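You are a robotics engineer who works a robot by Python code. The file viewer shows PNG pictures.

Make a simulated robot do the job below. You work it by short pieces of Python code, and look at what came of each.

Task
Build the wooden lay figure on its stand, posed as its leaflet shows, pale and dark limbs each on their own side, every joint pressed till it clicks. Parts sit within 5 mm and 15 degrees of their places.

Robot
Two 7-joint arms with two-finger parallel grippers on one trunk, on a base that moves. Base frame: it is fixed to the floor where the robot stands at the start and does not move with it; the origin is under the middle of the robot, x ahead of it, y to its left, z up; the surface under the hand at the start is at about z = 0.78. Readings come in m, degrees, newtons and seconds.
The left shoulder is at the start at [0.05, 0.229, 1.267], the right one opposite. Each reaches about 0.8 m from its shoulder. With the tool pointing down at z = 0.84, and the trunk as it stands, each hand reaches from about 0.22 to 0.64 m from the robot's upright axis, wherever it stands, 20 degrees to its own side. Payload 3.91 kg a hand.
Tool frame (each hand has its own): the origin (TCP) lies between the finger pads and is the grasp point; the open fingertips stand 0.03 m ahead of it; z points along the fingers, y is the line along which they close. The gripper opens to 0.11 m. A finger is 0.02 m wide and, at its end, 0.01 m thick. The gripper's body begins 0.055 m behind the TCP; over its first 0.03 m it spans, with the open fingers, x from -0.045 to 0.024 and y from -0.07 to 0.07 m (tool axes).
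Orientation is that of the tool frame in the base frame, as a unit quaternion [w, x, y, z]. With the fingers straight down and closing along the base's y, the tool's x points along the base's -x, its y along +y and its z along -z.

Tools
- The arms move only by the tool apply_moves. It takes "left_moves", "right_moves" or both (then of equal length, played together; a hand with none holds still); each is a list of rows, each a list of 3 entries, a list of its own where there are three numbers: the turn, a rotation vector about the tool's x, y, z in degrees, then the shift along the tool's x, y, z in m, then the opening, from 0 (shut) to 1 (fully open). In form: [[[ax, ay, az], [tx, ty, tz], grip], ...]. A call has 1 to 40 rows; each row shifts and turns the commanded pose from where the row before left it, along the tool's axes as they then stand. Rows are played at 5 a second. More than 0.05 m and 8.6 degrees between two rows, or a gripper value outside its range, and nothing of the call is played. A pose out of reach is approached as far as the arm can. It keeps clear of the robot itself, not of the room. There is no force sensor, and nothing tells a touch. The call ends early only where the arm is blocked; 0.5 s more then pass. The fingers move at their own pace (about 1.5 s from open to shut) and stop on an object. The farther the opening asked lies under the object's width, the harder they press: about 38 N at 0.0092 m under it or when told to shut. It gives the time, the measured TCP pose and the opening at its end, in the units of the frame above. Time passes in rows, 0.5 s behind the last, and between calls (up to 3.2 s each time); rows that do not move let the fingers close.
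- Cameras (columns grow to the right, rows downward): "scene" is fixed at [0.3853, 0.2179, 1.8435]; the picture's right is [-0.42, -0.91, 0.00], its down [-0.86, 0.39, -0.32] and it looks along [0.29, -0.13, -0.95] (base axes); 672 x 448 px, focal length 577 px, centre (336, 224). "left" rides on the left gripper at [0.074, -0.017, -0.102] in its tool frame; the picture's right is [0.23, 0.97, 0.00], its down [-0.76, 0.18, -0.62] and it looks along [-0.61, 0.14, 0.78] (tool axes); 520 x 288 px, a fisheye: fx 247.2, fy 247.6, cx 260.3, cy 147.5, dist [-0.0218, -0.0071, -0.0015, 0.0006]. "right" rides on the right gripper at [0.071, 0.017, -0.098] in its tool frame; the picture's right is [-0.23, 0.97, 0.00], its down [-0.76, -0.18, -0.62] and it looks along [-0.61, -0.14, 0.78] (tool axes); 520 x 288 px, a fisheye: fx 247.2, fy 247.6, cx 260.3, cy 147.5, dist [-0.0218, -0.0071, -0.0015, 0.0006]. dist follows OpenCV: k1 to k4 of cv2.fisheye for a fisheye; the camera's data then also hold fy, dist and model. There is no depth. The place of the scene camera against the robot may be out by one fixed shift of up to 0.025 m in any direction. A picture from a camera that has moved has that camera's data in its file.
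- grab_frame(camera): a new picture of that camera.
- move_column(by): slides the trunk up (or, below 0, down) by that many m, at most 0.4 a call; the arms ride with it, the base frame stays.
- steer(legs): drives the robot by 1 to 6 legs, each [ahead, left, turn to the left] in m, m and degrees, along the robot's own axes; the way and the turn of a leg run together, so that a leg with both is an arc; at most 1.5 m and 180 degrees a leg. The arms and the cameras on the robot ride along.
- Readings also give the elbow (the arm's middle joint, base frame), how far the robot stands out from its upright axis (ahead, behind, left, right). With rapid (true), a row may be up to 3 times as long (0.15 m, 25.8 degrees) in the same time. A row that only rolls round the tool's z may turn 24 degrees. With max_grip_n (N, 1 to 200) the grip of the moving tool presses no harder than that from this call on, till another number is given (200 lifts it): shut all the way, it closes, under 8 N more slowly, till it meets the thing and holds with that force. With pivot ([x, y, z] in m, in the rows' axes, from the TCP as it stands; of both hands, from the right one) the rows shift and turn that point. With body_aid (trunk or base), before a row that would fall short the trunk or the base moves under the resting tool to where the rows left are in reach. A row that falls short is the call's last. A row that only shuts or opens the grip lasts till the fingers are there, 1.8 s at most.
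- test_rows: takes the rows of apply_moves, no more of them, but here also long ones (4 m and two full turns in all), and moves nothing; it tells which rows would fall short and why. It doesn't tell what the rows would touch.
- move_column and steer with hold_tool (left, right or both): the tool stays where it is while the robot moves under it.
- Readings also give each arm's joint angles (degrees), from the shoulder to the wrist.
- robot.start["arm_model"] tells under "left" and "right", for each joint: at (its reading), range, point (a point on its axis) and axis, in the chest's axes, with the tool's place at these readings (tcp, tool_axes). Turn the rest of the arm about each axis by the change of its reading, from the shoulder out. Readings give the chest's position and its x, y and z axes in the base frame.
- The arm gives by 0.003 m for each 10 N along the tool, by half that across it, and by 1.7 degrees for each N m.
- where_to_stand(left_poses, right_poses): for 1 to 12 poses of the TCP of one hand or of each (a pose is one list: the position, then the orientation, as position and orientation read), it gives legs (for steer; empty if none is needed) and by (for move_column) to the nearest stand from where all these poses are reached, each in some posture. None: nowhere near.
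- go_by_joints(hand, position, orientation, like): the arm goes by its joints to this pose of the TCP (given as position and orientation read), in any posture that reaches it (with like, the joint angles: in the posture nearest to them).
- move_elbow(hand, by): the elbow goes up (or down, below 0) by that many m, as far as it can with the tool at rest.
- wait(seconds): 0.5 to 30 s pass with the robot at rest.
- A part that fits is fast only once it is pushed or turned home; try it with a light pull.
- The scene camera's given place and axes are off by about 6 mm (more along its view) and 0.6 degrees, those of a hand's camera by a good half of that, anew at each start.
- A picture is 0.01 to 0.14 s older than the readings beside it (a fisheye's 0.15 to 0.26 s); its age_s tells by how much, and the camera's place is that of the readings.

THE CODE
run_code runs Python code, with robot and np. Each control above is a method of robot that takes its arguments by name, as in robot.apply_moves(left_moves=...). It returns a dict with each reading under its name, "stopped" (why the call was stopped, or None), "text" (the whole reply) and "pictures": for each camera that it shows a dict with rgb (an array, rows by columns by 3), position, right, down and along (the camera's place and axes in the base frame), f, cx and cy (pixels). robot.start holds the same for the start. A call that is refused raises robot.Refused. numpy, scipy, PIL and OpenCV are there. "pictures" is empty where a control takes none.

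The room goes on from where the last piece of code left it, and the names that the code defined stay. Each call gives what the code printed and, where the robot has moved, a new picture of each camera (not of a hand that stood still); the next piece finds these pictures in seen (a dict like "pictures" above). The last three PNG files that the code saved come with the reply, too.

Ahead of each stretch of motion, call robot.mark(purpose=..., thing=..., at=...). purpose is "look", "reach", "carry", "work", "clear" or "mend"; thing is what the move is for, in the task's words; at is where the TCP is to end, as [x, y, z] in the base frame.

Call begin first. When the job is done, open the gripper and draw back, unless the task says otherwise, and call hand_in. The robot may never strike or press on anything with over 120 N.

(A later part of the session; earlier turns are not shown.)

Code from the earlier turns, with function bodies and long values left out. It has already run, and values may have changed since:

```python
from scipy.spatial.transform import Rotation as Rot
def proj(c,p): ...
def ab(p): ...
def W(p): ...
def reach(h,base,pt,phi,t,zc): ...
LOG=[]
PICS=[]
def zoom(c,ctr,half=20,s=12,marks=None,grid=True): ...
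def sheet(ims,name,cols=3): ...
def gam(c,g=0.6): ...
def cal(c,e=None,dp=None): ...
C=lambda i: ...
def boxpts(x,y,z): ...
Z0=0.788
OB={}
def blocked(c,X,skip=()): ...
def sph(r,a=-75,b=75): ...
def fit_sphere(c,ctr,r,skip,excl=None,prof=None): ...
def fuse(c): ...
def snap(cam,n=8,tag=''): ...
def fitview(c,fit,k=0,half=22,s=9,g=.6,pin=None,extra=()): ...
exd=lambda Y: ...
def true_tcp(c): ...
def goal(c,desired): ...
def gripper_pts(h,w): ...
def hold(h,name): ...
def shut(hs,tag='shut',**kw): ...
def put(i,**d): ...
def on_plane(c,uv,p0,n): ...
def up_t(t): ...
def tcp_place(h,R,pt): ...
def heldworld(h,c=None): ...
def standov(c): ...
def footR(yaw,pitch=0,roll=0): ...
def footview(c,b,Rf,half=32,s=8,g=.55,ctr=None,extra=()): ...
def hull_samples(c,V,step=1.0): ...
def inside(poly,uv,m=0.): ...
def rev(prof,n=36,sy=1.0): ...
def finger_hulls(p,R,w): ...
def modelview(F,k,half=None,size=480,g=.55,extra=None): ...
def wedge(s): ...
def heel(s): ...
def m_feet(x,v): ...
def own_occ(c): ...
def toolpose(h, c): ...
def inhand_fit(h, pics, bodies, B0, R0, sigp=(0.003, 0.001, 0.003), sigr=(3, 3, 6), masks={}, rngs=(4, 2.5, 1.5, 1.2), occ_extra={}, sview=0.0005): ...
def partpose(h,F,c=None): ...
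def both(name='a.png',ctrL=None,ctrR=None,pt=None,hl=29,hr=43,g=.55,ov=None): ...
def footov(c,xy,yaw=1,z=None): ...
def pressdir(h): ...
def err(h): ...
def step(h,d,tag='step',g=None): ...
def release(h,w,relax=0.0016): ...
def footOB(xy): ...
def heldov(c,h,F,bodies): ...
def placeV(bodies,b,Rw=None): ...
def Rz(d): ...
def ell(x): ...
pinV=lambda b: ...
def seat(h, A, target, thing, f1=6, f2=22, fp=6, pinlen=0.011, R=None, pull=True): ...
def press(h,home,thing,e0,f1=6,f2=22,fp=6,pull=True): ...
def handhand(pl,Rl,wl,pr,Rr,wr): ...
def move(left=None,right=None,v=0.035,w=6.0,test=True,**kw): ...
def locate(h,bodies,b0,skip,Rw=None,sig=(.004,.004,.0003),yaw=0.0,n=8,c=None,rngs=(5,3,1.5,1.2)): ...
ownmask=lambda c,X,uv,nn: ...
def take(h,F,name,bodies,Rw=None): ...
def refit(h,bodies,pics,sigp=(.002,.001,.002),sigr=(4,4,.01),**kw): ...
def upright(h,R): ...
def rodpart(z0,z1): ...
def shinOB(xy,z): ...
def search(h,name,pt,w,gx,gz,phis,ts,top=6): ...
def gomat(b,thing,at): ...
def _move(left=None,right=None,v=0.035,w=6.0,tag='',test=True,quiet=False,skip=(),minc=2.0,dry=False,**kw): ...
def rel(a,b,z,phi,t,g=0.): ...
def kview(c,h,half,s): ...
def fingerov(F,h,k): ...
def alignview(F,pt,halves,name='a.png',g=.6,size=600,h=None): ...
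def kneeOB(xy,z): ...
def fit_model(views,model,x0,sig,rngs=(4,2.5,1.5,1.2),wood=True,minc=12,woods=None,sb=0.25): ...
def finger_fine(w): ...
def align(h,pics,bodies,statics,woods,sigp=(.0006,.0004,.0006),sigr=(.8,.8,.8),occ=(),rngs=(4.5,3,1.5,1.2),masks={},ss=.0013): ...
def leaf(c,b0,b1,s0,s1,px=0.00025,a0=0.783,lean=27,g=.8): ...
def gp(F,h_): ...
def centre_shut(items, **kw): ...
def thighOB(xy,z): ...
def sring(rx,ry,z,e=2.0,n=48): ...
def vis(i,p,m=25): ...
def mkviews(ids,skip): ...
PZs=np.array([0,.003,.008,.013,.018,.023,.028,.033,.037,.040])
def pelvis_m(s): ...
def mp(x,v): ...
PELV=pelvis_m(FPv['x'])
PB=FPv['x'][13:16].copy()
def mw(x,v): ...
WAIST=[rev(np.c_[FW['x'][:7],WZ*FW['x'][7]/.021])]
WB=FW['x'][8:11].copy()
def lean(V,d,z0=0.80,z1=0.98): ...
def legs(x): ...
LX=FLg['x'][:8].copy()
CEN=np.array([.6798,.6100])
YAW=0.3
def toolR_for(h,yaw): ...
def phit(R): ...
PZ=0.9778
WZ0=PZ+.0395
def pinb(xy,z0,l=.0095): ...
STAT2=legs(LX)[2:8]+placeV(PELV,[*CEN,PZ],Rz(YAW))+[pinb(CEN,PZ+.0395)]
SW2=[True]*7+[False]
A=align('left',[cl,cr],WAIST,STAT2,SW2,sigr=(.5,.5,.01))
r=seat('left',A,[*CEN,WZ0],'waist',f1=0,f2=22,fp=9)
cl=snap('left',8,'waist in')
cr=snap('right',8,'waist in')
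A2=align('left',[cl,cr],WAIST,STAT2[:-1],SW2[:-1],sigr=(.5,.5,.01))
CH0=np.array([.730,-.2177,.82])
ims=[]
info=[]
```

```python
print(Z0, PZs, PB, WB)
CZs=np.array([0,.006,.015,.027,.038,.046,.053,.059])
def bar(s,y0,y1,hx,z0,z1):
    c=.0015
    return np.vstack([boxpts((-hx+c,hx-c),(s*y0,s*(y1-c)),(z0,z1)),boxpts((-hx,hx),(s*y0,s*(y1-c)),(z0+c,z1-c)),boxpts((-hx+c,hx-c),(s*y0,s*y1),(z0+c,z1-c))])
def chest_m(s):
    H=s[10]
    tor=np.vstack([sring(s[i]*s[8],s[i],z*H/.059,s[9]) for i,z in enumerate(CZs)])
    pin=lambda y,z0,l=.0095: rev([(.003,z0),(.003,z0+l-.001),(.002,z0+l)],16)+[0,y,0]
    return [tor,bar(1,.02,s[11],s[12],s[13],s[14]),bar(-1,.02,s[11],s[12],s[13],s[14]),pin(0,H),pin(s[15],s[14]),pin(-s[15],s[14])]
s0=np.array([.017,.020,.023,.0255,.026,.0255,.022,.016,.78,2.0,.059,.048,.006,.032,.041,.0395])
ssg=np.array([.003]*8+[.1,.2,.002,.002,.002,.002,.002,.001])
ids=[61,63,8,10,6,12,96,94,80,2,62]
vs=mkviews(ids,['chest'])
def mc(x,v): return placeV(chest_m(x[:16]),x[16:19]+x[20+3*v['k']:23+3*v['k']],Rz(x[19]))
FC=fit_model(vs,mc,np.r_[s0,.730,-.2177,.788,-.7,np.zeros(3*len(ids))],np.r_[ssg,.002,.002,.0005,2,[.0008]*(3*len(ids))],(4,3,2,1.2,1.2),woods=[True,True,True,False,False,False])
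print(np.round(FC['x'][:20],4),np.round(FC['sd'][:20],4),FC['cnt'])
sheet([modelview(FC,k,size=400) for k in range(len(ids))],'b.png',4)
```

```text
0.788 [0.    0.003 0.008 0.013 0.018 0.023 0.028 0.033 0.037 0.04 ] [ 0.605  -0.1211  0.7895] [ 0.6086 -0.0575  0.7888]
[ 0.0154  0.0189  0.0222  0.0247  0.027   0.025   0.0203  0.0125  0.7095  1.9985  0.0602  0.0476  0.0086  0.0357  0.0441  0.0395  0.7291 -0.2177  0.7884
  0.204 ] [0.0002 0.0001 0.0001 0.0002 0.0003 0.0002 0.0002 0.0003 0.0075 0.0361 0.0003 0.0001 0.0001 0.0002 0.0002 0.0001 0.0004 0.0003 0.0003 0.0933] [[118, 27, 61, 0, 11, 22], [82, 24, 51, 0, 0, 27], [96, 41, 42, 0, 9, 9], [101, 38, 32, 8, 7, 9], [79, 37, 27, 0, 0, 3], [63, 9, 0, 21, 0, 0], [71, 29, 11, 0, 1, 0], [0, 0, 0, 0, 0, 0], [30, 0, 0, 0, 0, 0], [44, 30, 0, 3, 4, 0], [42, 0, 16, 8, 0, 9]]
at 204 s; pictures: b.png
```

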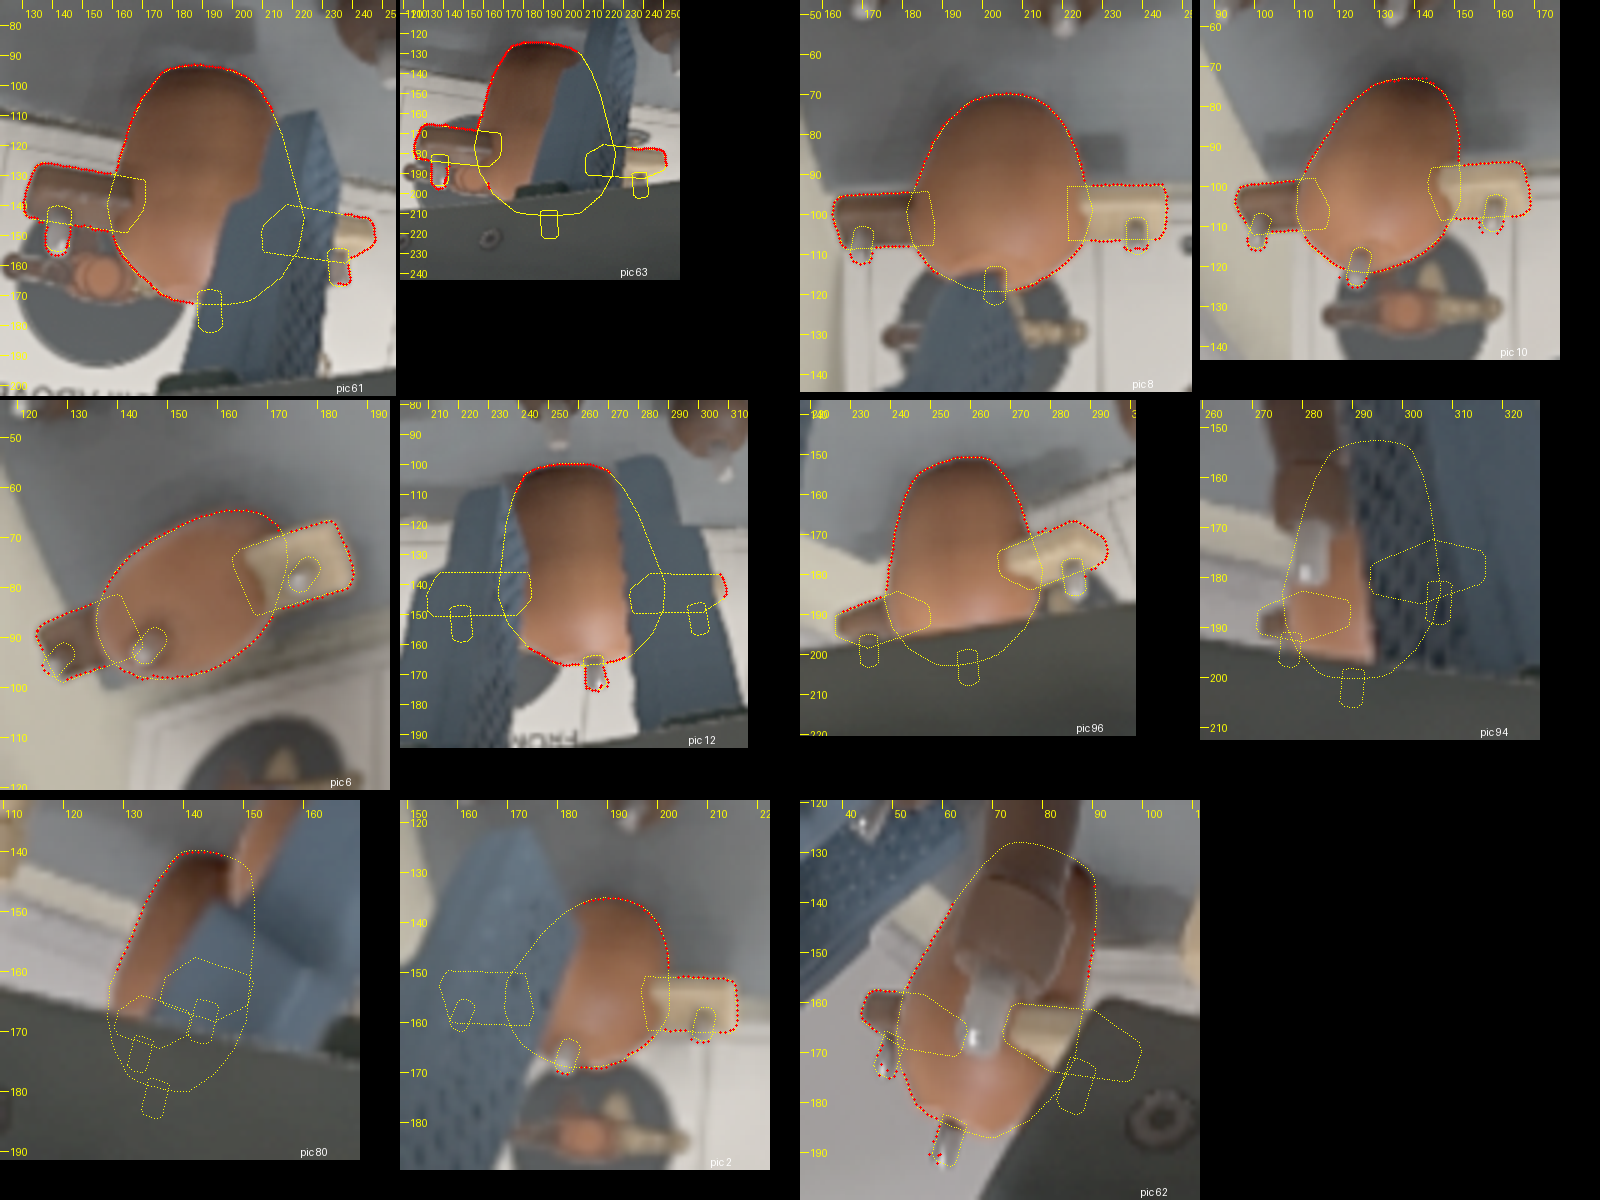

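```python
CHEST=chest_m(FC['x'][:16]); CB=FC['x'][16:19].copy(); CYAW=FC['x'][19]
print(robot.start['text'][:2500])
so=np.array([r_['stands out'] for t_,r_ in LOG if 'stands out' in r_]); print(so.min(0),so.max(0))
for base in [(.215,.245,-16),(.215,.235,-25),(.215,.235,-35)]:
    for nm,pt,phis in [('head',[.72,-.10,.833],(-50,-60)),('dfore',[.655,-.128,.82],(-60,-75)),('dhand',[.59,-.187,.835],(-70,-90)),('pfore',[.655,-.043,.82],(-50,-75))]:
        for phi in phis:
            q,e,m,el=reach('left',base,pt,phi,30,0)
            print(base,nm,phi,'err',round(float(e)*1000,1),'minmargin',np.round(m.min()),'J',int(m.argmin())+1,np.round(q),np.round(el,2))
```

```text
time_s: 0.0
left_position: [0.5011, 0.1617, 1.1083]
left_orientation: [0.0, -0.001, 1.0, 0.0]
left_grip_width: 0.1101
left_joint angles: [108.8, 33.4, -111.3, 90.3, -74.2, 79.7, -127.4]
left_elbow: [0.3075, 0.3828, 1.3471]
right_position: [0.5193, -0.2521, 1.0021]
right_orientation: [0.0, 0.0, 1.0, 0.001]
right_grip_width: 0.1099
right_joint angles: [44.5, 26.0, -27.5, 85.5, 41.7, -115.1, 24.8]
right_elbow: [0.2597, -0.3551, 1.0778]
trunk travel left (down, up): [-0.487, 0.016]
robot x, y, heading: [-0.0004, -0.0018, -0.0]
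stands out: [0.564, 0.295, 0.455, 0.427]
chest position: [-0.0, -0.0, 1.267]
chest axes: [[1.0, 0.0, 0.0], [0.0, 1.0, 0.0], [0.0, 0.0, 1.0]]
[0.385 0.295 0.295 0.3  ] [0.607 0.295 0.576 0.639]
(0.215, 0.245, -16) head -50 err 330.2 minmargin 5.0 J 4 [151. -17. -28.   7.  56. -52.   7.] [0.42 0.32 0.27]
(0.215, 0.245, -16) head -60 err 330.2 minmargin 6.0 J 4 [151. -17. -27.   8.  60. -52.   1.] [0.42 0.32 0.27]
(0.215, 0.245, -16) dfore -60 err 316.4 minmargin 3.0 J 2 [153. -20. -26.   8.  62. -53.   5.] [0.41 0.31 0.27]
(0.215, 0.245, -16) dfore -75 err 317.1 minmargin 4.0 J 2 [152. -19. -26.   7.  69. -53.  -5.] [0.41 0.32 0.27]
(0.215, 0.245, -16) dhand -70 err 337.7 minmargin 1.0 J 2 [155. -22. -32.   7.  76. -50.   3.] [0.39 0.3  0.26]
(0.215, 0.245, -16) dhand -90 err 339.1 minmargin 2.0 J 2 [154. -21. -39.   7.  93. -49. -10.] [0.4  0.3  0.26]
(0.215, 0.245, -16) pfore -50 err 286.3 minmargin 5.0 J 4 [155. -17.  -7.   7.  39. -61.   7.] [0.4  0.33 0.28]
(0.215, 0.245, -16) pfore -75 err 287.3 minmargin 5.0 J 4 [154. -16.  -2.   7.  46. -61.  -9.] [0.41 0.34 0.28]
(0.215, 0.235, -25) head -50 err 311.4 minmargin 5.0 J 4 [151. -14. -13.   7.  35. -56.   6.] [0.44 0.3  0.27]
(0.215, 0.235, -25) head -60 err 311.4 minmargin 5.0 J 4 [150. -14.  -2.   7.  29. -57.  -1.] [0.44 0.3  0.27]
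(0.215, 0.235, -25) dfore -60 err 298.6 minmargin 5.0 J 4 [153. -17.  -3.   7.  32. -58.   3.] [0.43 0.29 0.27]
(0.215, 0.235, -25) dfore -75 err 299.1 minmargin 5.0 J 4 [152. -16.  -2.   7.  40. -58.  -6.] [0.43 0.29 0.27]
(0.215, 0.235, -25) dhand -70 err 319.6 minmargin 4.0 J 2 [154. -19. -22.   7.  59. -54.   4.] [0.41 0.28 0.27]
(0.215, 0.235, -25) dhand -90 err 320.9 minmargin 5.0 J 2 [153. -18. -21.   7.  68. -54.  -9.] [0.42 0.28 0.27]
(0.215, 0.235, -25) pfore -50 err 271.3 minmargin 5.0 J 4 [156. -13.   3.   7.  22. -65.   6.] [0.42 0.31 0.28]
(0.215, 0.235, -25) pfore -75 err 272.2 minmargin 5.0 J 4 [154. -12.   4.   7.  33. -65.  -9.] [0.43 0.32 0.28]
(0.215, 0.235, -35) head -50 err 295.3 minmargin 5.0 J 4 [151. -10.   2.   7.  13. -60.   5.] [0.46 0.28 0.28]
(0.215, 0.235, -35) head -60 err 295.2 minmargin 5.0 J 4 [151.  -9.   1.   7.  19. -60.  -1.] [0.47 0.28 0.28]
(0.215, 0.235, -35) dfore -60 err 283.5 minmargin 5.0 J 4 [153. -12.   3.   7.  19. -62.   3.] [0.45 0.27 0.28]
(0.215, 0.235, -35) dfore -75 err 284.0 minmargin 5.0 J 4 [152. -11.  -1.   7.  31. -62.  -5.] [0.46 0.27 0.28]
(0.215, 0.235, -35) dhand -70 err 304.3 minmargin 5.0 J 4 [153. -16.  -2.   7.  31. -58.   3.] [0.43 0.26 0.27]
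(0.215, 0.235, -35) dhand -90 err 305.4 minmargin 5.0 J 4 [152. -14.  -2.   7.  41. -58.  -9.] [0.44 0.26 0.27]
(0.215, 0.235, -35) pfore -50 err 259.0 minmargin 6.0 J 4 [157.  -8. -13.   8.  29. -68.   7.] [0.44 0.29 0.29]
(0.215, 0.235, -35) pfore -75 err 259.7 minmargin 5.0 J 4 [155.  -7.  -1.   7.  30. -68.  -8.] [0.46 0.3  0.29]
at 204 s; pictures: none, as the robot has not moved
```

```python
def rr(h,base,nm,pt,phi,t,zc=1.267):
    q,e,m,el=reach(h,base,pt,phi,t,zc)
    print(h,base,nm,phi,t,'err',round(float(e)*1000,1),'margin',np.round(m.min()),'J%d'%(int(m.argmin())+1),np.round(q),np.round(el,2))
for base in [(.215,.245,-16),(.215,.235,-30),(.215,.235,-45)]:
    for nm,pt,phis in [('head',[.72,-.10,.833],(-50,)),('dfore',[.655,-.128,.82],(-60,)),('dhand',[.59,-.187,.835],(-70,-90)),('pfore',[.655,-.043,.82],(-60,))]:
        for phi in phis: rr('left',base,nm,pt,phi,30)
print()
for base in [(.21,.27,0),(.215,.245,-16),(.215,.235,-30)]:
    for phi,t in [(0,20),(0,30),(-65,20),(-90,20),(-90,30)]: rr('right',base,'chest',[.725,-.2177,.845],phi,t)
print()
for base in [(.21,.61,0),(.21,.8,-30),(.21,.9,-30),(.21,.95,-45)]:
    for phi,t in [(0,20),(0,30),(-65,20),(-90,20)]: rr('right',base,'chest put',[.675,.61,1.10],phi,t)
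```

```text
left (0.215, 0.245, -16) head -50 30 err 28.6 margin 0.0 J2 [ 58. -23. -90.  22.  53. -36.  24.] [0.51 0.25 1.12]
left (0.215, 0.245, -16) dfore -60 30 err 30.3 margin 0.0 J2 [ 54. -23. -90.  30.  49. -36.  21.] [0.5  0.26 1.1 ]
left (0.215, 0.245, -16) dhand -70 30 err 54.2 margin 0.0 J2 [ 52. -23. -90.  39.  45. -36.  19.] [0.5  0.26 1.1 ]
left (0.215, 0.245, -16) dhand -90 30 err 54.9 margin 0.0 J2 [ 54. -23. -90.  36.  64. -35. -13.] [0.5  0.26 1.1 ]
left (0.215, 0.245, -16) pfore -60 30 err 0.0 margin 13.0 J2 [ 50. -10. -82.  48.  38. -47.  23.] [0.53 0.32 1.07]
left (0.215, 0.235, -30) head -50 30 err 0.0 margin 19.0 J2 [ 55.  -4. -78.  40.  39. -47.  35.] [0.57 0.24 1.1 ]
left (0.215, 0.235, -30) dfore -60 30 err 0.0 margin 15.0 J2 [ 53.  -8. -80.  42.  38. -46.  30.] [0.55 0.23 1.09]
left (0.215, 0.235, -30) dhand -70 30 err 0.1 margin 2.0 J2 [ 55. -21. -83.  28.  46. -42.  19.] [0.51 0.18 1.11]
left (0.215, 0.235, -30) dhand -90 30 err 0.2 margin 1.0 J2 [ 56. -22. -80.  21.  67. -41. -20.] [0.51 0.17 1.12]
left (0.215, 0.235, -30) pfore -60 30 err 0.0 margin 34.0 J2 [ 44.  11. -74.  71.  29. -54.  34.] [0.58 0.33 1.05]
left (0.215, 0.235, -45) head -50 30 err 0.0 margin 42.0 J2 [ 47.  19. -67.  66.  29. -56.  46.] [0.63 0.26 1.07]
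left (0.215, 0.235, -45) dfore -60 30 err 0.0 margin 37.0 J2 [ 46.  14. -70.  66.  28. -54.  42.] [0.61 0.25 1.06]
left (0.215, 0.235, -45) dhand -70 30 err 0.0 margin 27.0 J2 [ 51.   4. -76.  59.  34. -52.  37.] [0.59 0.19 1.07]
left (0.215, 0.235, -45) dhand -90 30 err 0.0 margin 29.0 J2 [ 51.   6. -74.  57.  49. -47.   6.] [0.6  0.2  1.08]
left (0.215, 0.235, -45) pfore -60 30 err 0.0 margin 51.0 J2 [ 35.  28. -64.  87.  24. -59.  43.] [0.62 0.33 1.04]

right (0.21, 0.27, 0) chest 0 20 err 0.0 margin 63.0 J6 [ 35.  56. -48.  65.  67. -52.   2.] [ 0.38 -0.21  1.12]
right (0.21, 0.27, 0) chest 0 30 err 0.0 margin 69.0 J4 [ 24.  57. -38.  71.  62. -42.   4.] [ 0.35 -0.21  1.11]
right (0.21, 0.27, 0) chest -65 20 err 0.0 margin 49.0 J6 [ 47.  51. -65.  64.  50. -66.  83.] [ 0.42 -0.19  1.13]
right (0.21, 0.27, 0) chest -90 20 err 0.0 margin 41.0 J6 [ 52.  46. -68.  55.  52. -74. 104.] [ 0.44 -0.17  1.13]
right (0.21, 0.27, 0) chest -90 30 err 0.0 margin 37.0 J6 [ 49.  43. -65.  57.  38. -78. 109.] [ 0.45 -0.16  1.12]
right (0.215, 0.245, -16) chest 0 20 err 0.0 margin 49.0 J4 [ 51.  31. -59.  51.  60. -56.  -2.] [ 0.37 -0.19  1.1 ]
right (0.215, 0.245, -16) chest 0 30 err 0.0 margin 57.0 J4 [ 44.  34. -51.  59.  55. -48.  -1.] [ 0.34 -0.2   1.08]
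right (0.215, 0.245, -16) chest -65 20 err 0.0 margin 43.0 J4 [ 57.  23. -68.  45.  43. -68.  75.] [ 0.41 -0.16  1.11]
right (0.215, 0.245, -16) chest -90 20 err 0.0 margin 26.0 J4 [ 61.  14. -67.  28.  43. -72.  93.] [ 0.44 -0.12  1.13]
right (0.215, 0.245, -16) chest -90 30 err 0.0 margin 28.0 J4 [ 59.  12. -65.  30.  28. -74. 100.] [ 0.44 -0.11  1.11]
right (0.215, 0.235, -30) chest 0 20 err 2.6 margin 7.0 J4 [ 64.  -2. -58.   9.  63. -50. -25.] [ 0.4  -0.11  1.14]
right (0.215, 0.235, -30) chest 0 30 err 0.0 margin 31.0 J4 [ 57.  10. -63.  33.  63. -44. -14.] [ 0.35 -0.15  1.11]
right (0.215, 0.235, -30) chest -65 20 err 10.9 margin 6.0 J4 [ 65.  -8. -67.   8.  42. -55.  60.] [ 0.42 -0.07  1.14]
right (0.215, 0.235, -30) chest -90 20 err 24.0 margin 6.0 J4 [ 65.  -9. -69.   8.  40. -61.  86.] [ 0.42 -0.07  1.15]
right (0.215, 0.235, -30) chest -90 30 err 23.1 margin 6.0 J4 [ 64. -11. -72.   8.  30. -61.  94.] [ 0.42 -0.05  1.14]

right (0.21, 0.61, 0) chest put 0 20 err 0.0 margin 35.0 J6 [100.  16. -99. 101.  78. -80.  87.] [0.56 0.32 1.32]
right (0.21, 0.61, 0) chest put 0 30 err 0.0 margin 34.0 J6 [ 100.   16. -101.  107.   66.  -81.   95.] [0.56 0.31 1.32]
right (0.21, 0.61, 0) chest put -65 20 err 0.0 margin 24.0 J6 [ 106.    2. -108.   83.   97.  -91.  143.] [0.56 0.39 1.35]
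right (0.21, 0.61, 0) chest put -90 20 err 0.0 margin 11.0 J7 [ 107.   -1. -111.   75.  106.  -94.  161.] [0.56 0.41 1.35]
right (0.21, 0.8, -30) chest put 0 20 err 0.0 margin 31.0 J2 [ 93.   8. -92.  86.  78. -75.  50.] [0.39 0.4  1.28]
right (0.21, 0.8, -30) chest put 0 30 err 0.0 margin 35.0 J2 [ 90.  12. -90.  95.  65. -72.  57.] [0.38 0.38 1.27]
right (0.21, 0.8, -30) chest put -65 20 err 0.0 margin 17.0 J2 [ 100.   -6. -101.   72.   84.  -89.  112.] [0.43 0.47 1.32]
right (0.21, 0.8, -30) chest put -90 20 err 0.0 margin 12.0 J2 [ 100.  -11. -102.   61.   90.  -95.  131.] [0.44 0.5  1.31]
right (0.21, 0.9, -30) chest put 0 20 err 0.0 margin 40.0 J6 [ 91.  20. -89.  85.  79. -75.  37.] [0.35 0.45 1.27]
right (0.21, 0.9, -30) chest put 0 30 err 0.0 margin 45.0 J6 [ 86.  24. -85.  94.  67. -70.  42.] [0.34 0.44 1.25]
right (0.21, 0.9, -30) chest put -65 20 err 0.0 margin 28.0 J6 [  99.    7. -101.   75.   82.  -87.  103.] [0.4  0.51 1.31]
right (0.21, 0.9, -30) chest put -90 20 err 0.0 margin 22.0 J6 [ 100.    1. -104.   65.   88.  -93.  122.] [0.41 0.54 1.32]
right (0.21, 0.95, -45) chest put 0 20 err 0.0 margin 23.0 J2 [ 89.   0. -86.  61.  82. -74.  17.] [0.32 0.55 1.26]
right (0.21, 0.95, -45) chest put 0 30 err 0.0 margin 29.0 J2 [ 85.   6. -83.  72.  72. -67.  22.] [0.29 0.52 1.24]
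right (0.21, 0.95, -45) chest put -65 20 err 0.0 margin 11.0 J2 [ 93. -12. -93.  50.  75. -86.  83.] [0.35 0.6  1.28]
right (0.21, 0.95, -45) chest put -90 20 err 0.1 margin 2.0 J2 [ 92. -21. -92.  33.  74. -93.  99.] [0.38 0.65 1.28]
at 204 s; pictures: none, as the robot has not moved
```

```python
def viewsof(pt,maxd=.4,top=9):
    info=[]
    for c in PICS:
        if c['cam']=='scene': continue
        cc=cal(c); uv=proj(cc,W(pt)); d=np.linalg.norm(W(pt)-cc['position'])
        if np.dot(W(pt)-cc['position'],cc['along'])>0 and 20<uv[0]<500 and 8<uv[1]<175 and d<maxd: info.append((round(float(d),3),c['id']))
    info.sort(); return info[:top]
def showpart(pt,r,name,top=12,maxd=.4,size=390,ids=None):
    info=viewsof(pt,maxd,top) if ids is None else [(np.linalg.norm(W(pt)-C(i)['position']),i) for i in ids]
    ims=[]
    for d,i in info:
        cc=C(i); half=max(8,int(247*r/d)); ims.append(zoom(gam(cc,.6),proj(cc,W(pt)),half,max(1,size//(2*half))))
    sheet(ims,name,4); print(info)
showpart([.6946,.1065,.80],.025,'a.png')
for k in ['neck','pupper','dupper','pfore','dfore','head','chest','phand','dhand','pegs']: print(k,[(np.round(a,4).tolist(),np.round(b,4).tolist(),r) for a,b,r in OB[k]][:6])
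```

```text
[(0.16, 44), (0.17, 45), (0.175, 64), (0.176, 62), (0.189, 42), (0.194, 60), (0.224, 17), (0.226, 18), (0.231, 13), (0.232, 43), (0.233, 15), (0.244, 11)]
neck [([0.694, 0.1062, 0.79], [0.694, 0.1062, 0.801], 0.008), ([0.694, 0.1062, 0.8063], [0.694, 0.1062, 0.8143], 0.0027)]
pupper [([0.6598, 0.083, 0.7985], [0.6598, 0.083, 0.7985], 0.0108), ([0.6598, 0.083, 0.7985], [0.6596, 0.122, 0.8314], 0.0085), ([0.6596, 0.122, 0.8314], [0.6596, 0.122, 0.8314], 0.009), ([0.6596, 0.122, 0.8394], [0.6596, 0.122, 0.8474], 0.0027)]
dupper [([0.6596, 0.0372, 0.7985], [0.6596, 0.0372, 0.7985], 0.0108), ([0.6596, 0.0372, 0.7985], [0.6599, -0.0017, 0.8322], 0.0085), ([0.6599, -0.0017, 0.8322], [0.6599, -0.0017, 0.8322], 0.009), ([0.6599, -0.0017, 0.8402], [0.6599, -0.0017, 0.8482], 0.0027)]
pfore [([0.6603, -0.0525, 0.7985], [0.6603, -0.0525, 0.7985], 0.0108), ([0.6603, -0.0525, 0.7985], [0.6609, -0.0728, 0.8387], 0.0085), ([0.6609, -0.0728, 0.8387], [0.6609, -0.0728, 0.8387], 0.009), ([0.6609, -0.0728, 0.8467], [0.6609, -0.0728, 0.8547], 0.0027)]
dfore [([0.6604, -0.1375, 0.7985], [0.6604, -0.1375, 0.7985], 0.0108), ([0.6604, -0.1375, 0.7985], [0.6609, -0.1167, 0.8388], 0.0085), ([0.6609, -0.1167, 0.8388], [0.6609, -0.1167, 0.8388], 0.009), ([0.6609, -0.1167, 0.8468], [0.6609, -0.1167, 0.8548], 0.0027)]
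head [([0.7286, -0.1076, 0.806], [0.7286, -0.1076, 0.82], 0.0175)]
chest [([0.7298, -0.2099, 0.8], [0.7298, -0.2099, 0.83], 0.02), ([0.7298, -0.2259, 0.8], [0.7298, -0.2259, 0.83], 0.02), ([0.7298, -0.1739, 0.8246], [0.7308, -0.2632, 0.8244], 0.011), ([0.7298, -0.2179, 0.8491], [0.7298, -0.2179, 0.8571], 0.0027), ([0.7298, -0.1789, 0.8306], [0.7298, -0.1789, 0.8386], 0.0027), ([0.7308, -0.2582, 0.8304], [0.7308, -0.2582, 0.8384], 0.0027)]
phand [([0.596, -0.249, 0.79], [0.596, -0.249, 0.824], 0.011)]
dhand [([0.596, -0.197, 0.79], [0.596, -0.197, 0.824], 0.011)]
pegs [([0.595, 0.0655, 0.79], [0.595, 0.0655, 0.7965], 0.003), ([0.595, 0.112, 0.79], [0.595, 0.112, 0.7965], 0.003), ([0.595, 0.018, 0.79], [0.595, 0.018, 0.7965], 0.003), ([0.6044, -0.0367, 0.79], [0.6044, -0.0367, 0.7965], 0.003), ([0.596, -0.088, 0.79], [0.596, -0.088, 0.7965], 0.003), ([0.6044, -0.1435, 0.79], [0.6044, -0.1435, 0.7965], 0.003)]
at 204 s; pictures: a.png
```

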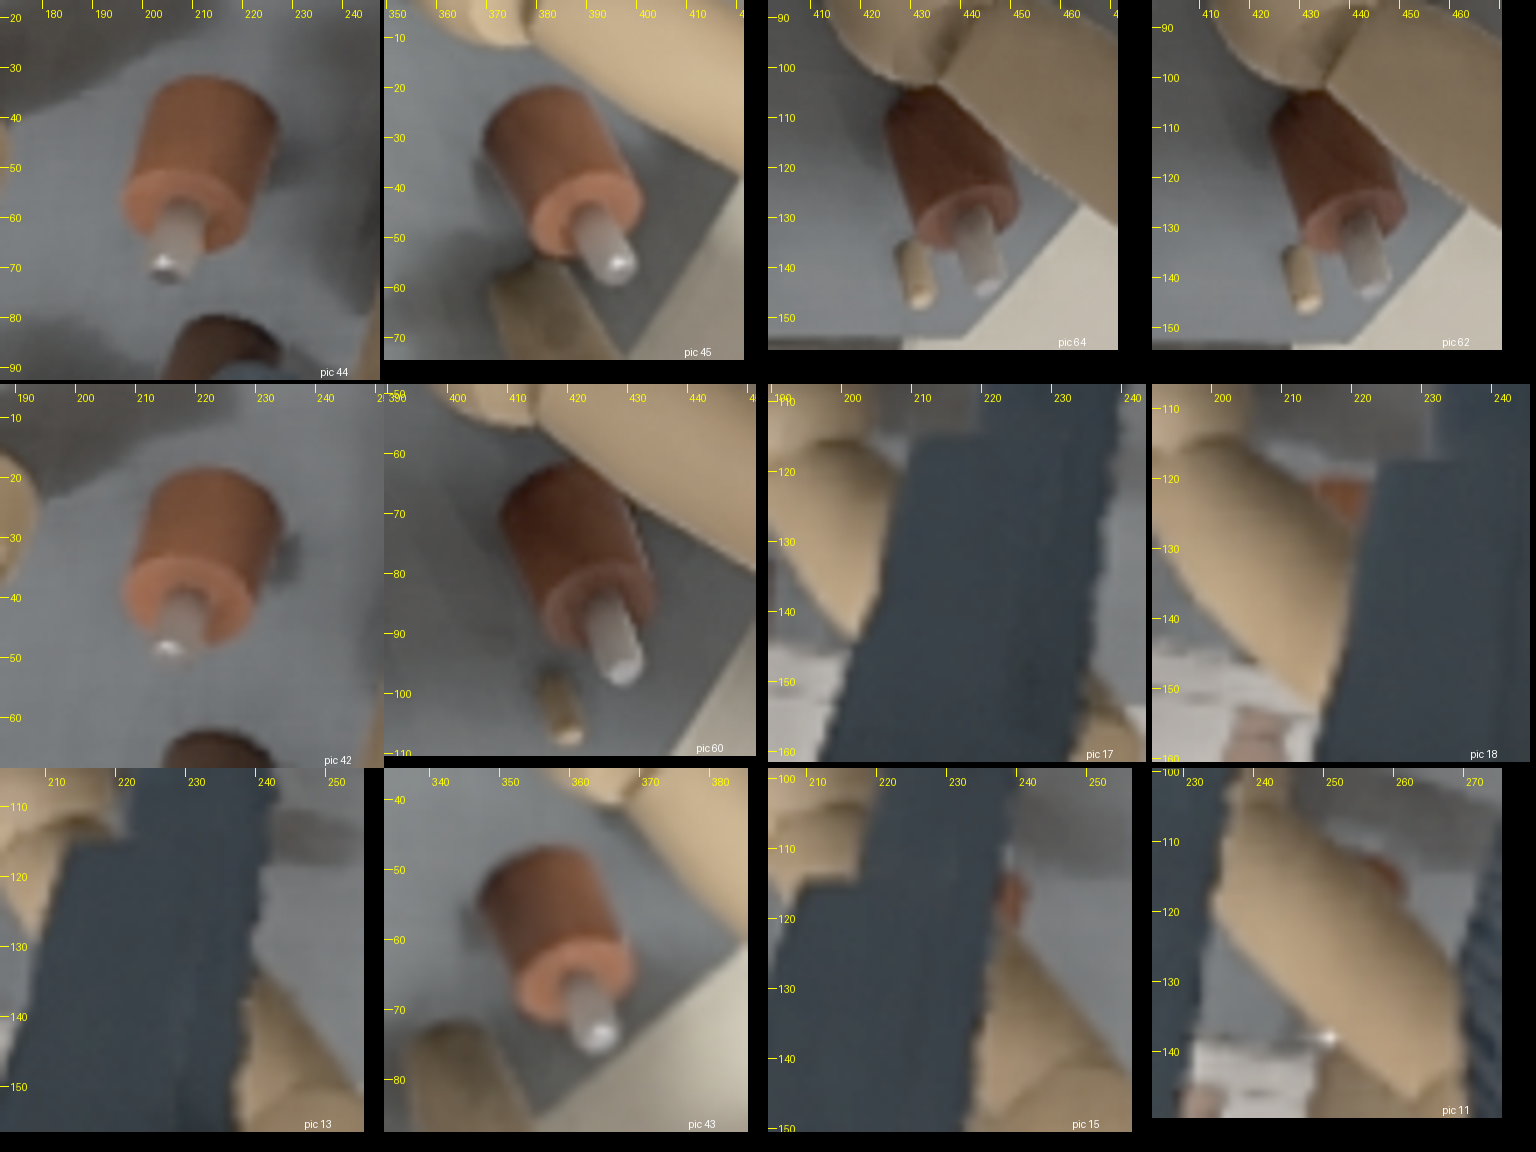

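```python
def pinm(y,z0,l=.0095,x=0.): return rev([(.003,z0),(.003,z0+l-.001),(.002,z0+l)],16)+[x,y,0]
def neck_m(s): return [rev([(s[0],0),(s[1],s[3]/2),(s[2],s[3])]),pinm(0,s[3],s[4])]
ids=[44,45,64,62,42,60,43]; vs=mkviews(ids,['neck'])
FN=fit_model(vs,lambda x,v:placeV(neck_m(x[:5]),x[5:8]+x[8+3*v['k']:11+3*v['k']]),np.r_[.0085,.008,.0075,.018,.0095,.6946,.1065,.788,np.zeros(3*len(ids))],np.r_[.002,.002,.002,.002,.001,.002,.002,.0005,[.0008]*(3*len(ids))],(4,3,2,1.2,1.2),woods=[True,False])
print(np.round(FN['x'][:8],4),np.round(FN['sd'][:8],4),FN['cnt'])
NECK=neck_m(FN['x'][:5]); NB=FN['x'][5:8].copy()
sheet([modelview(FN,k,size=400) for k in range(len(ids))],'a.png',4)
showpart([.6605,.102,.82],.045,'b.png'); showpart([.6605,.018,.82],.045,'c.png')
```

```text
[0.0087 0.0083 0.0079 0.0166 0.0084 0.6946 0.1077 0.7887] [0.0001 0.0001 0.0001 0.0001 0.0002 0.0004 0.0004 0.0003] [[94, 16], [88, 16], [57, 20], [57, 19], [79, 10], [62, 13], [65, 11]]
[(0.137, 45), (0.14, 64), (0.141, 62), (0.143, 44), (0.159, 60), (0.17, 42), (0.185, 17), (0.187, 18), (0.192, 13), (0.194, 15), (0.204, 11), (0.204, 43)]
[(0.107, 45), (0.109, 64), (0.11, 62), (0.117, 95), (0.133, 60), (0.137, 94), (0.15, 43), (0.169, 81), (0.178, 80), (0.191, 97), (0.192, 98), (0.202, 79)]
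at 204 s; pictures: a.png, b.png, c.png
```

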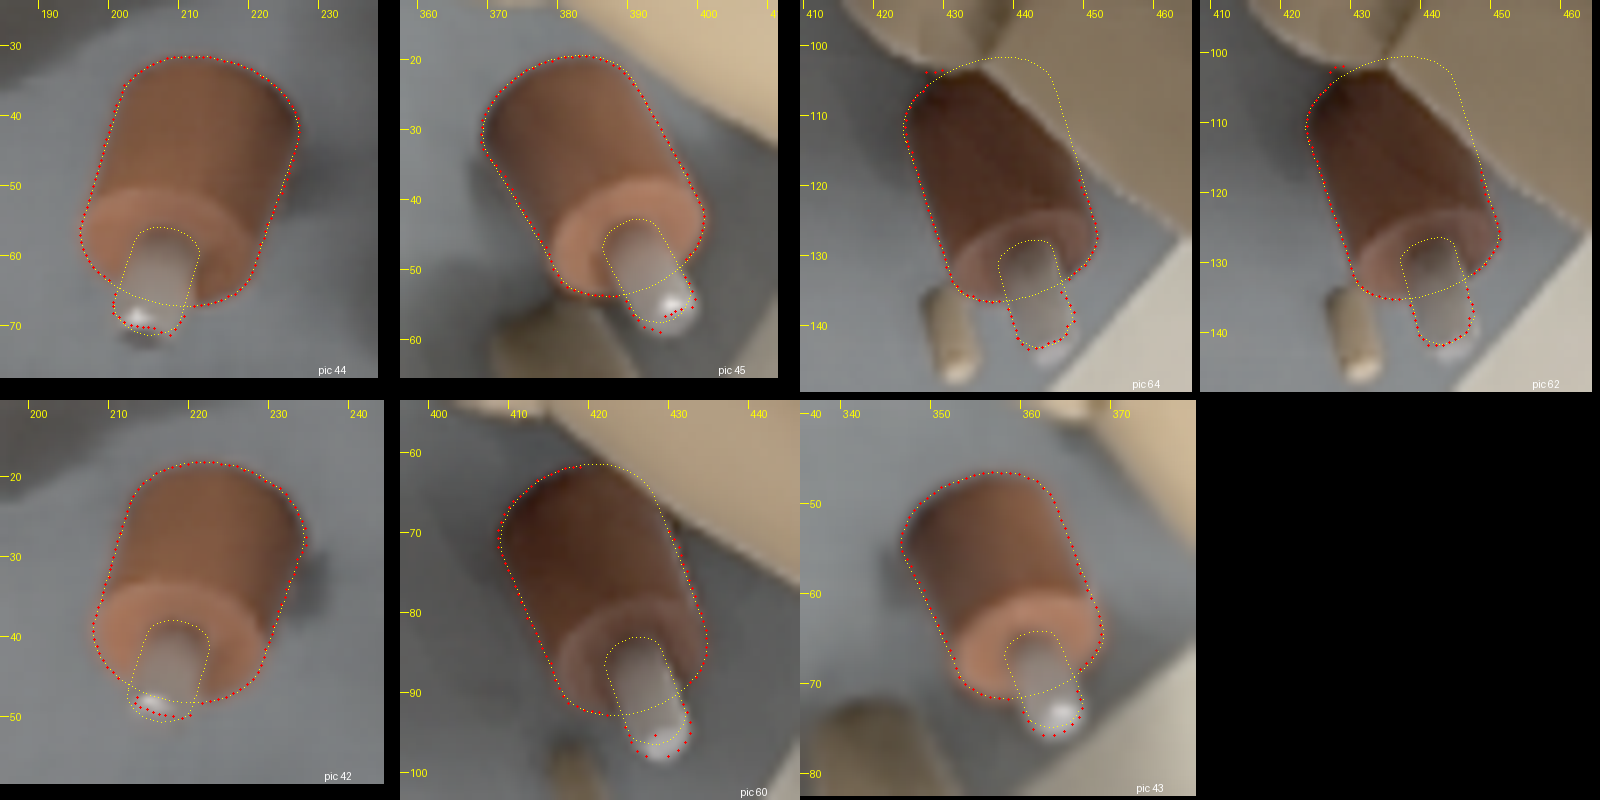

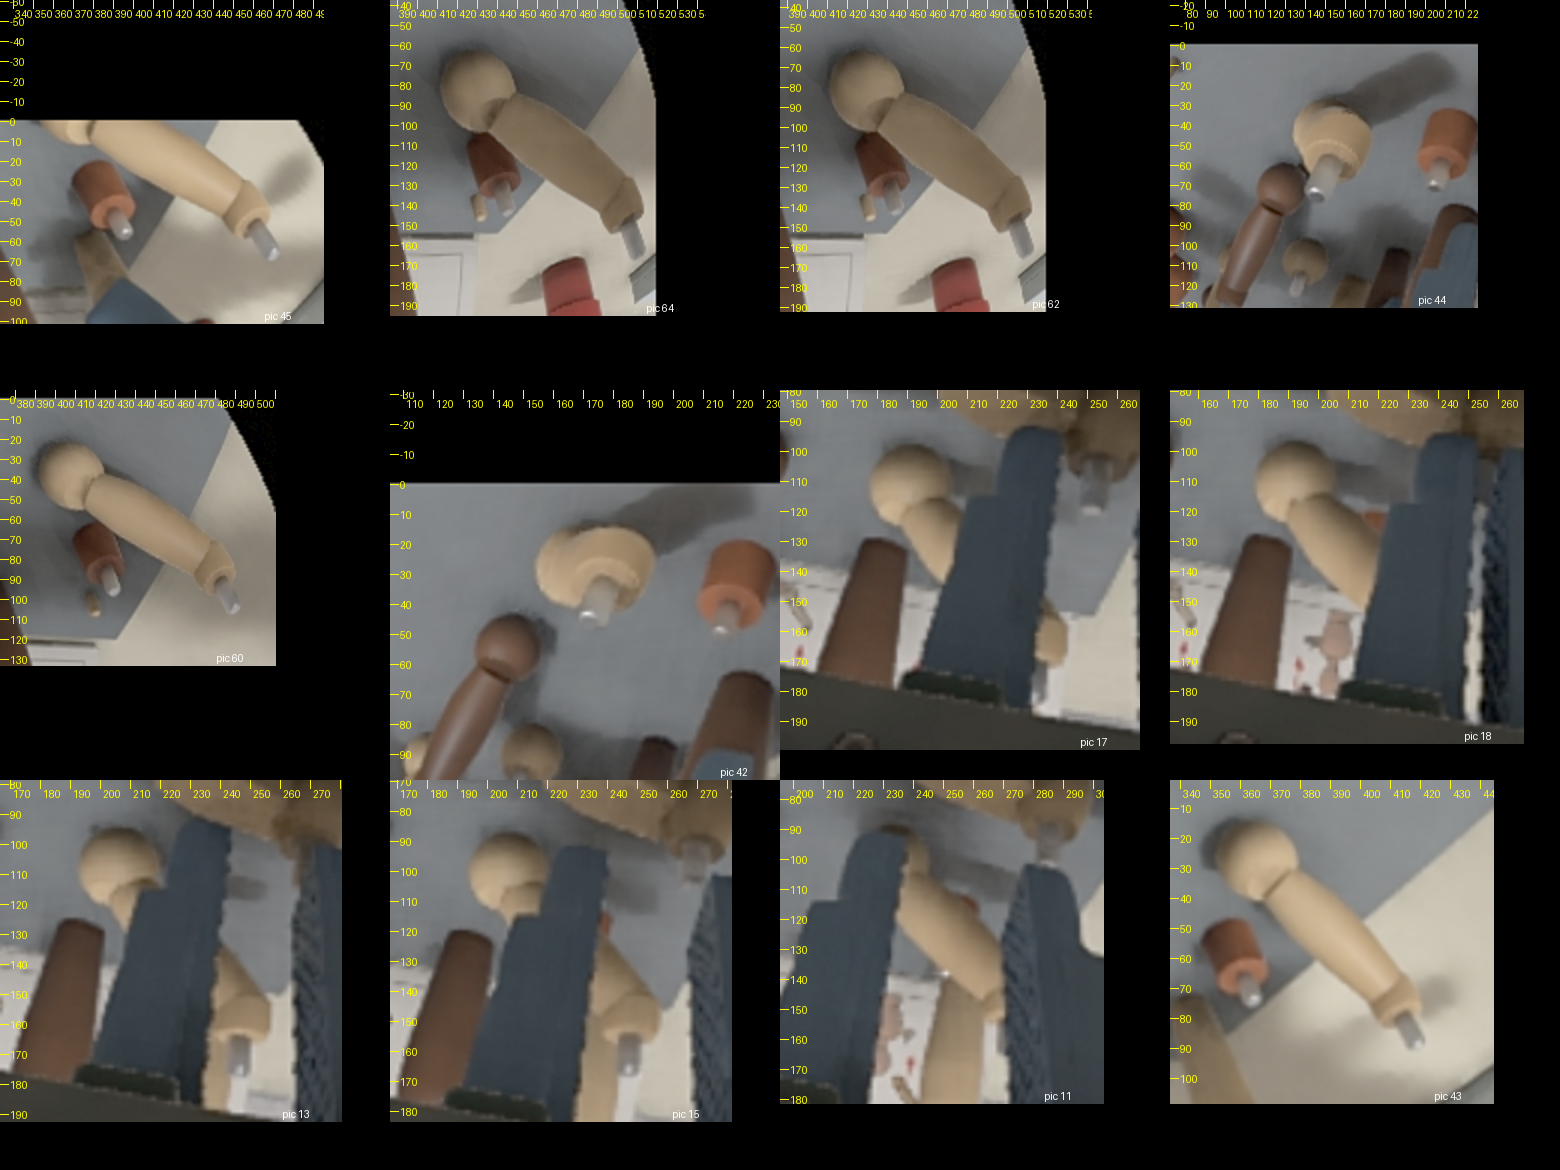

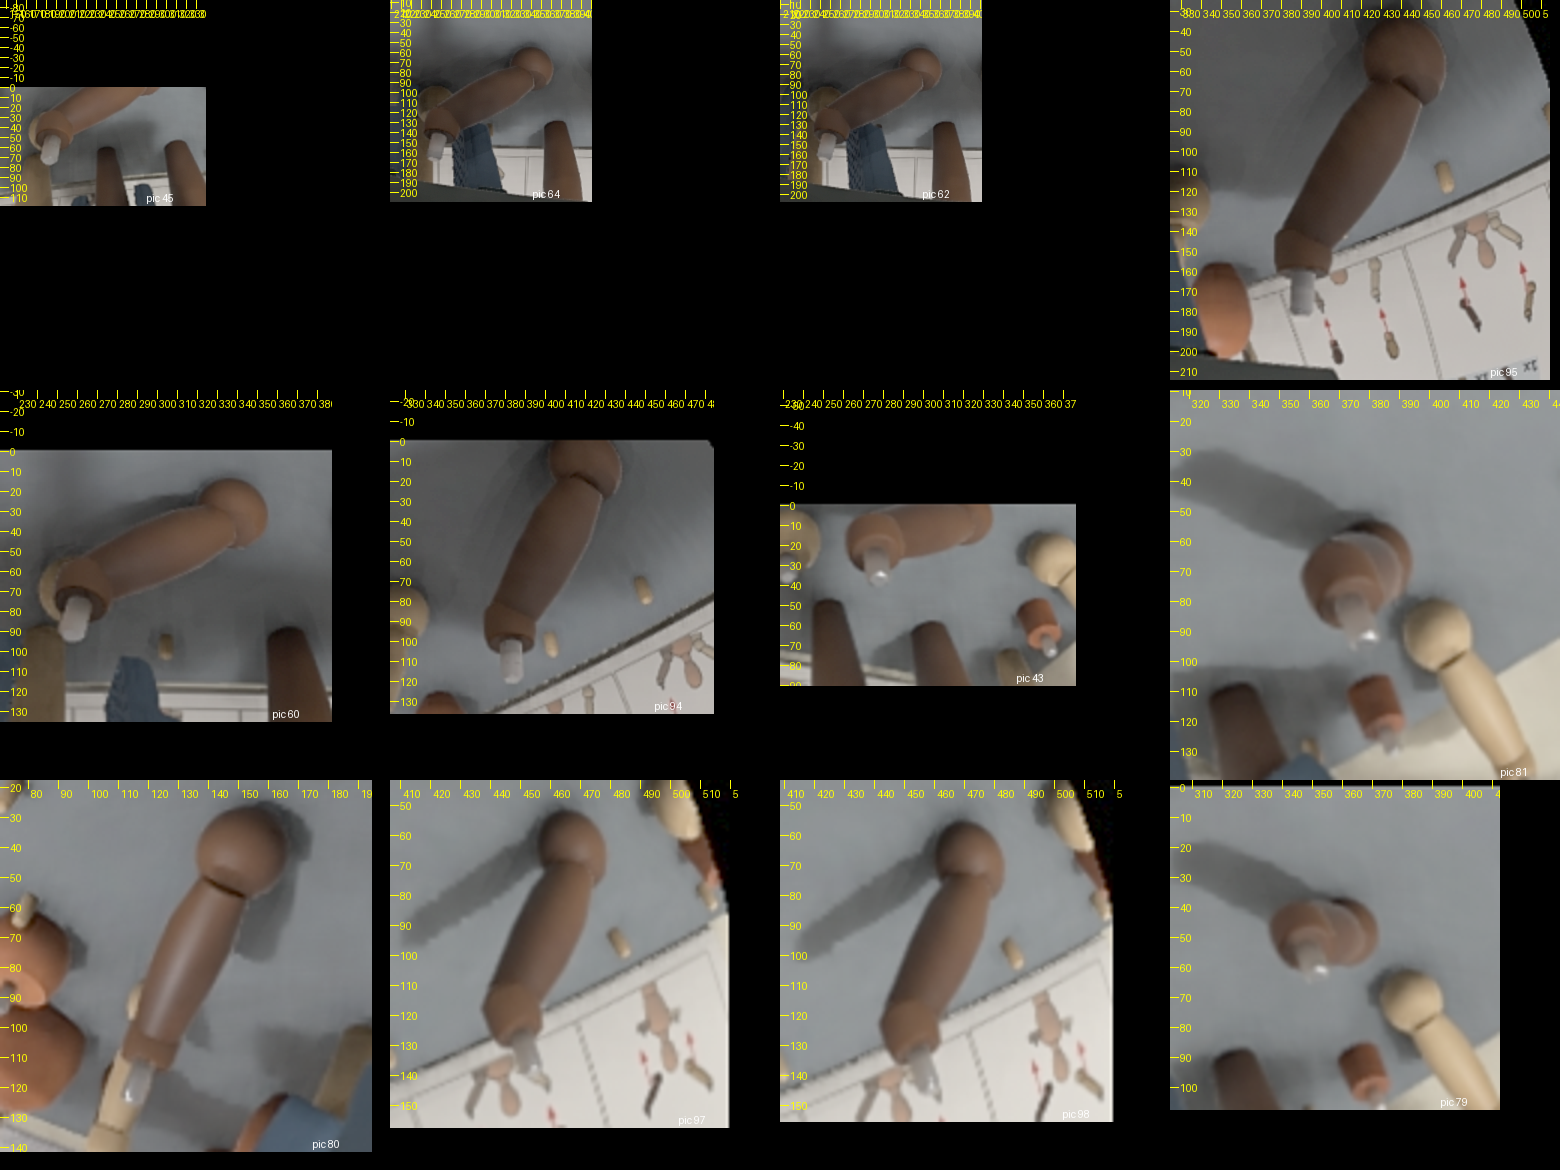

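```python
def limb_m(s,sg):
    rb,zb,dy,c0,c1,r0,r1,q0,q1,q2,q3,zs,ze=s
    a0=-np.degrees(np.arcsin(min(.98,zb/rb)))
    ball=rev([(r,z+zb) for r,z in sph(rb,a0,80)])
    A_=np.array([0,0,zs]); B_=np.array([0,sg*dy,ze]); L=np.linalg.norm(B_-A_); u=(B_-A_)/L
    Rm=Rot.from_rotvec(np.cross([0,0,1],u)/np.linalg.norm(np.cross([0,0,1],u))*np.arccos(u[2])).as_matrix()
    sh=rev([(q0,.0085),(q1,.0085+(L-.0105)*.3),(q2,.0085+(L-.0105)*.62),(q3,L-.002)],24)@Rm.T+A_
    return [ball,sh,rev([(r0,c0),(r1,c1)],24)+[0,sg*dy,0],pinm(sg*dy,c1)]
LW=[True,True,True,False]
def fitlimbs(names,sgs,b0s,idss,s0):
    vs=[]
    for j,(n,ids) in enumerate(zip(names,idss)):
        for v in mkviews(ids,[n]): v['j']=j; v['k']=len(vs); vs.append(v)
    def m(x,v):
        j=v['j']; return placeV(limb_m(x[:13],sgs[j]),x[13+4*j:16+4*j]+x[21+3*v['k']:24+3*v['k']],Rz(x[16+4*j]))
    F=fit_model(vs,m,np.r_[s0,b0s[0],0,b0s[1],0,np.zeros(3*len(vs))],np.r_[[.001,.001,.001]+[.002]*10,[.002,.002,.0004,2]*2,[.0008]*(3*len(vs))],(4,3,2,1.2,1.2),woods=LW)
    print(np.round(F['x'][:21],4),F['cnt']); return F
FU=fitlimbs(['pupper','dupper'],[1,-1],[[.6609,.0835,.788],[.6606,.0374,.788]],[[62,60,43,81,42],[62,95,60,80,97]],[.0106,.0095,.039,.042,.050,.008,.007,.0065,.0085,.008,.0065,.0095,.044])
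sheet([modelview(FU,k,size=400) for k in range(10)],'a.png',4)
showpart([.661,-.062,.825],.045,'b.png'); showpart([.661,-.127,.825],.045,'c.png')
```

```text
[0.0108 0.0102 0.0424 0.0395 0.0491 0.0066 0.0071 0.0069 0.0087 0.0082 0.0065 0.0133 0.0419 0.6598 0.084  0.7885 0.4741 0.6598 0.0384 0.7877 0.7134] [[85, 122, 33, 31], [85, 110, 27, 22], [68, 91, 25, 18], [57, 70, 18, 16], [47, 0, 30, 16], [89, 62, 8, 39], [60, 166, 33, 38], [81, 117, 25, 24], [69, 99, 25, 23], [59, 86, 24, 23]]
[(0.129, 45), (0.131, 62), (0.131, 64), (0.151, 60), (0.166, 95), (0.178, 94), (0.178, 97), (0.178, 98), (0.199, 96), (0.242, 10), (0.246, 65), (0.247, 63)]
[(0.177, 62), (0.177, 64), (0.19, 65), (0.191, 63), (0.193, 60), (0.203, 61), (0.212, 96), (0.229, 14), (0.229, 16), (0.229, 94), (0.233, 12), (0.24, 10)]
at 204 s; pictures: a.png, b.png, c.png
```

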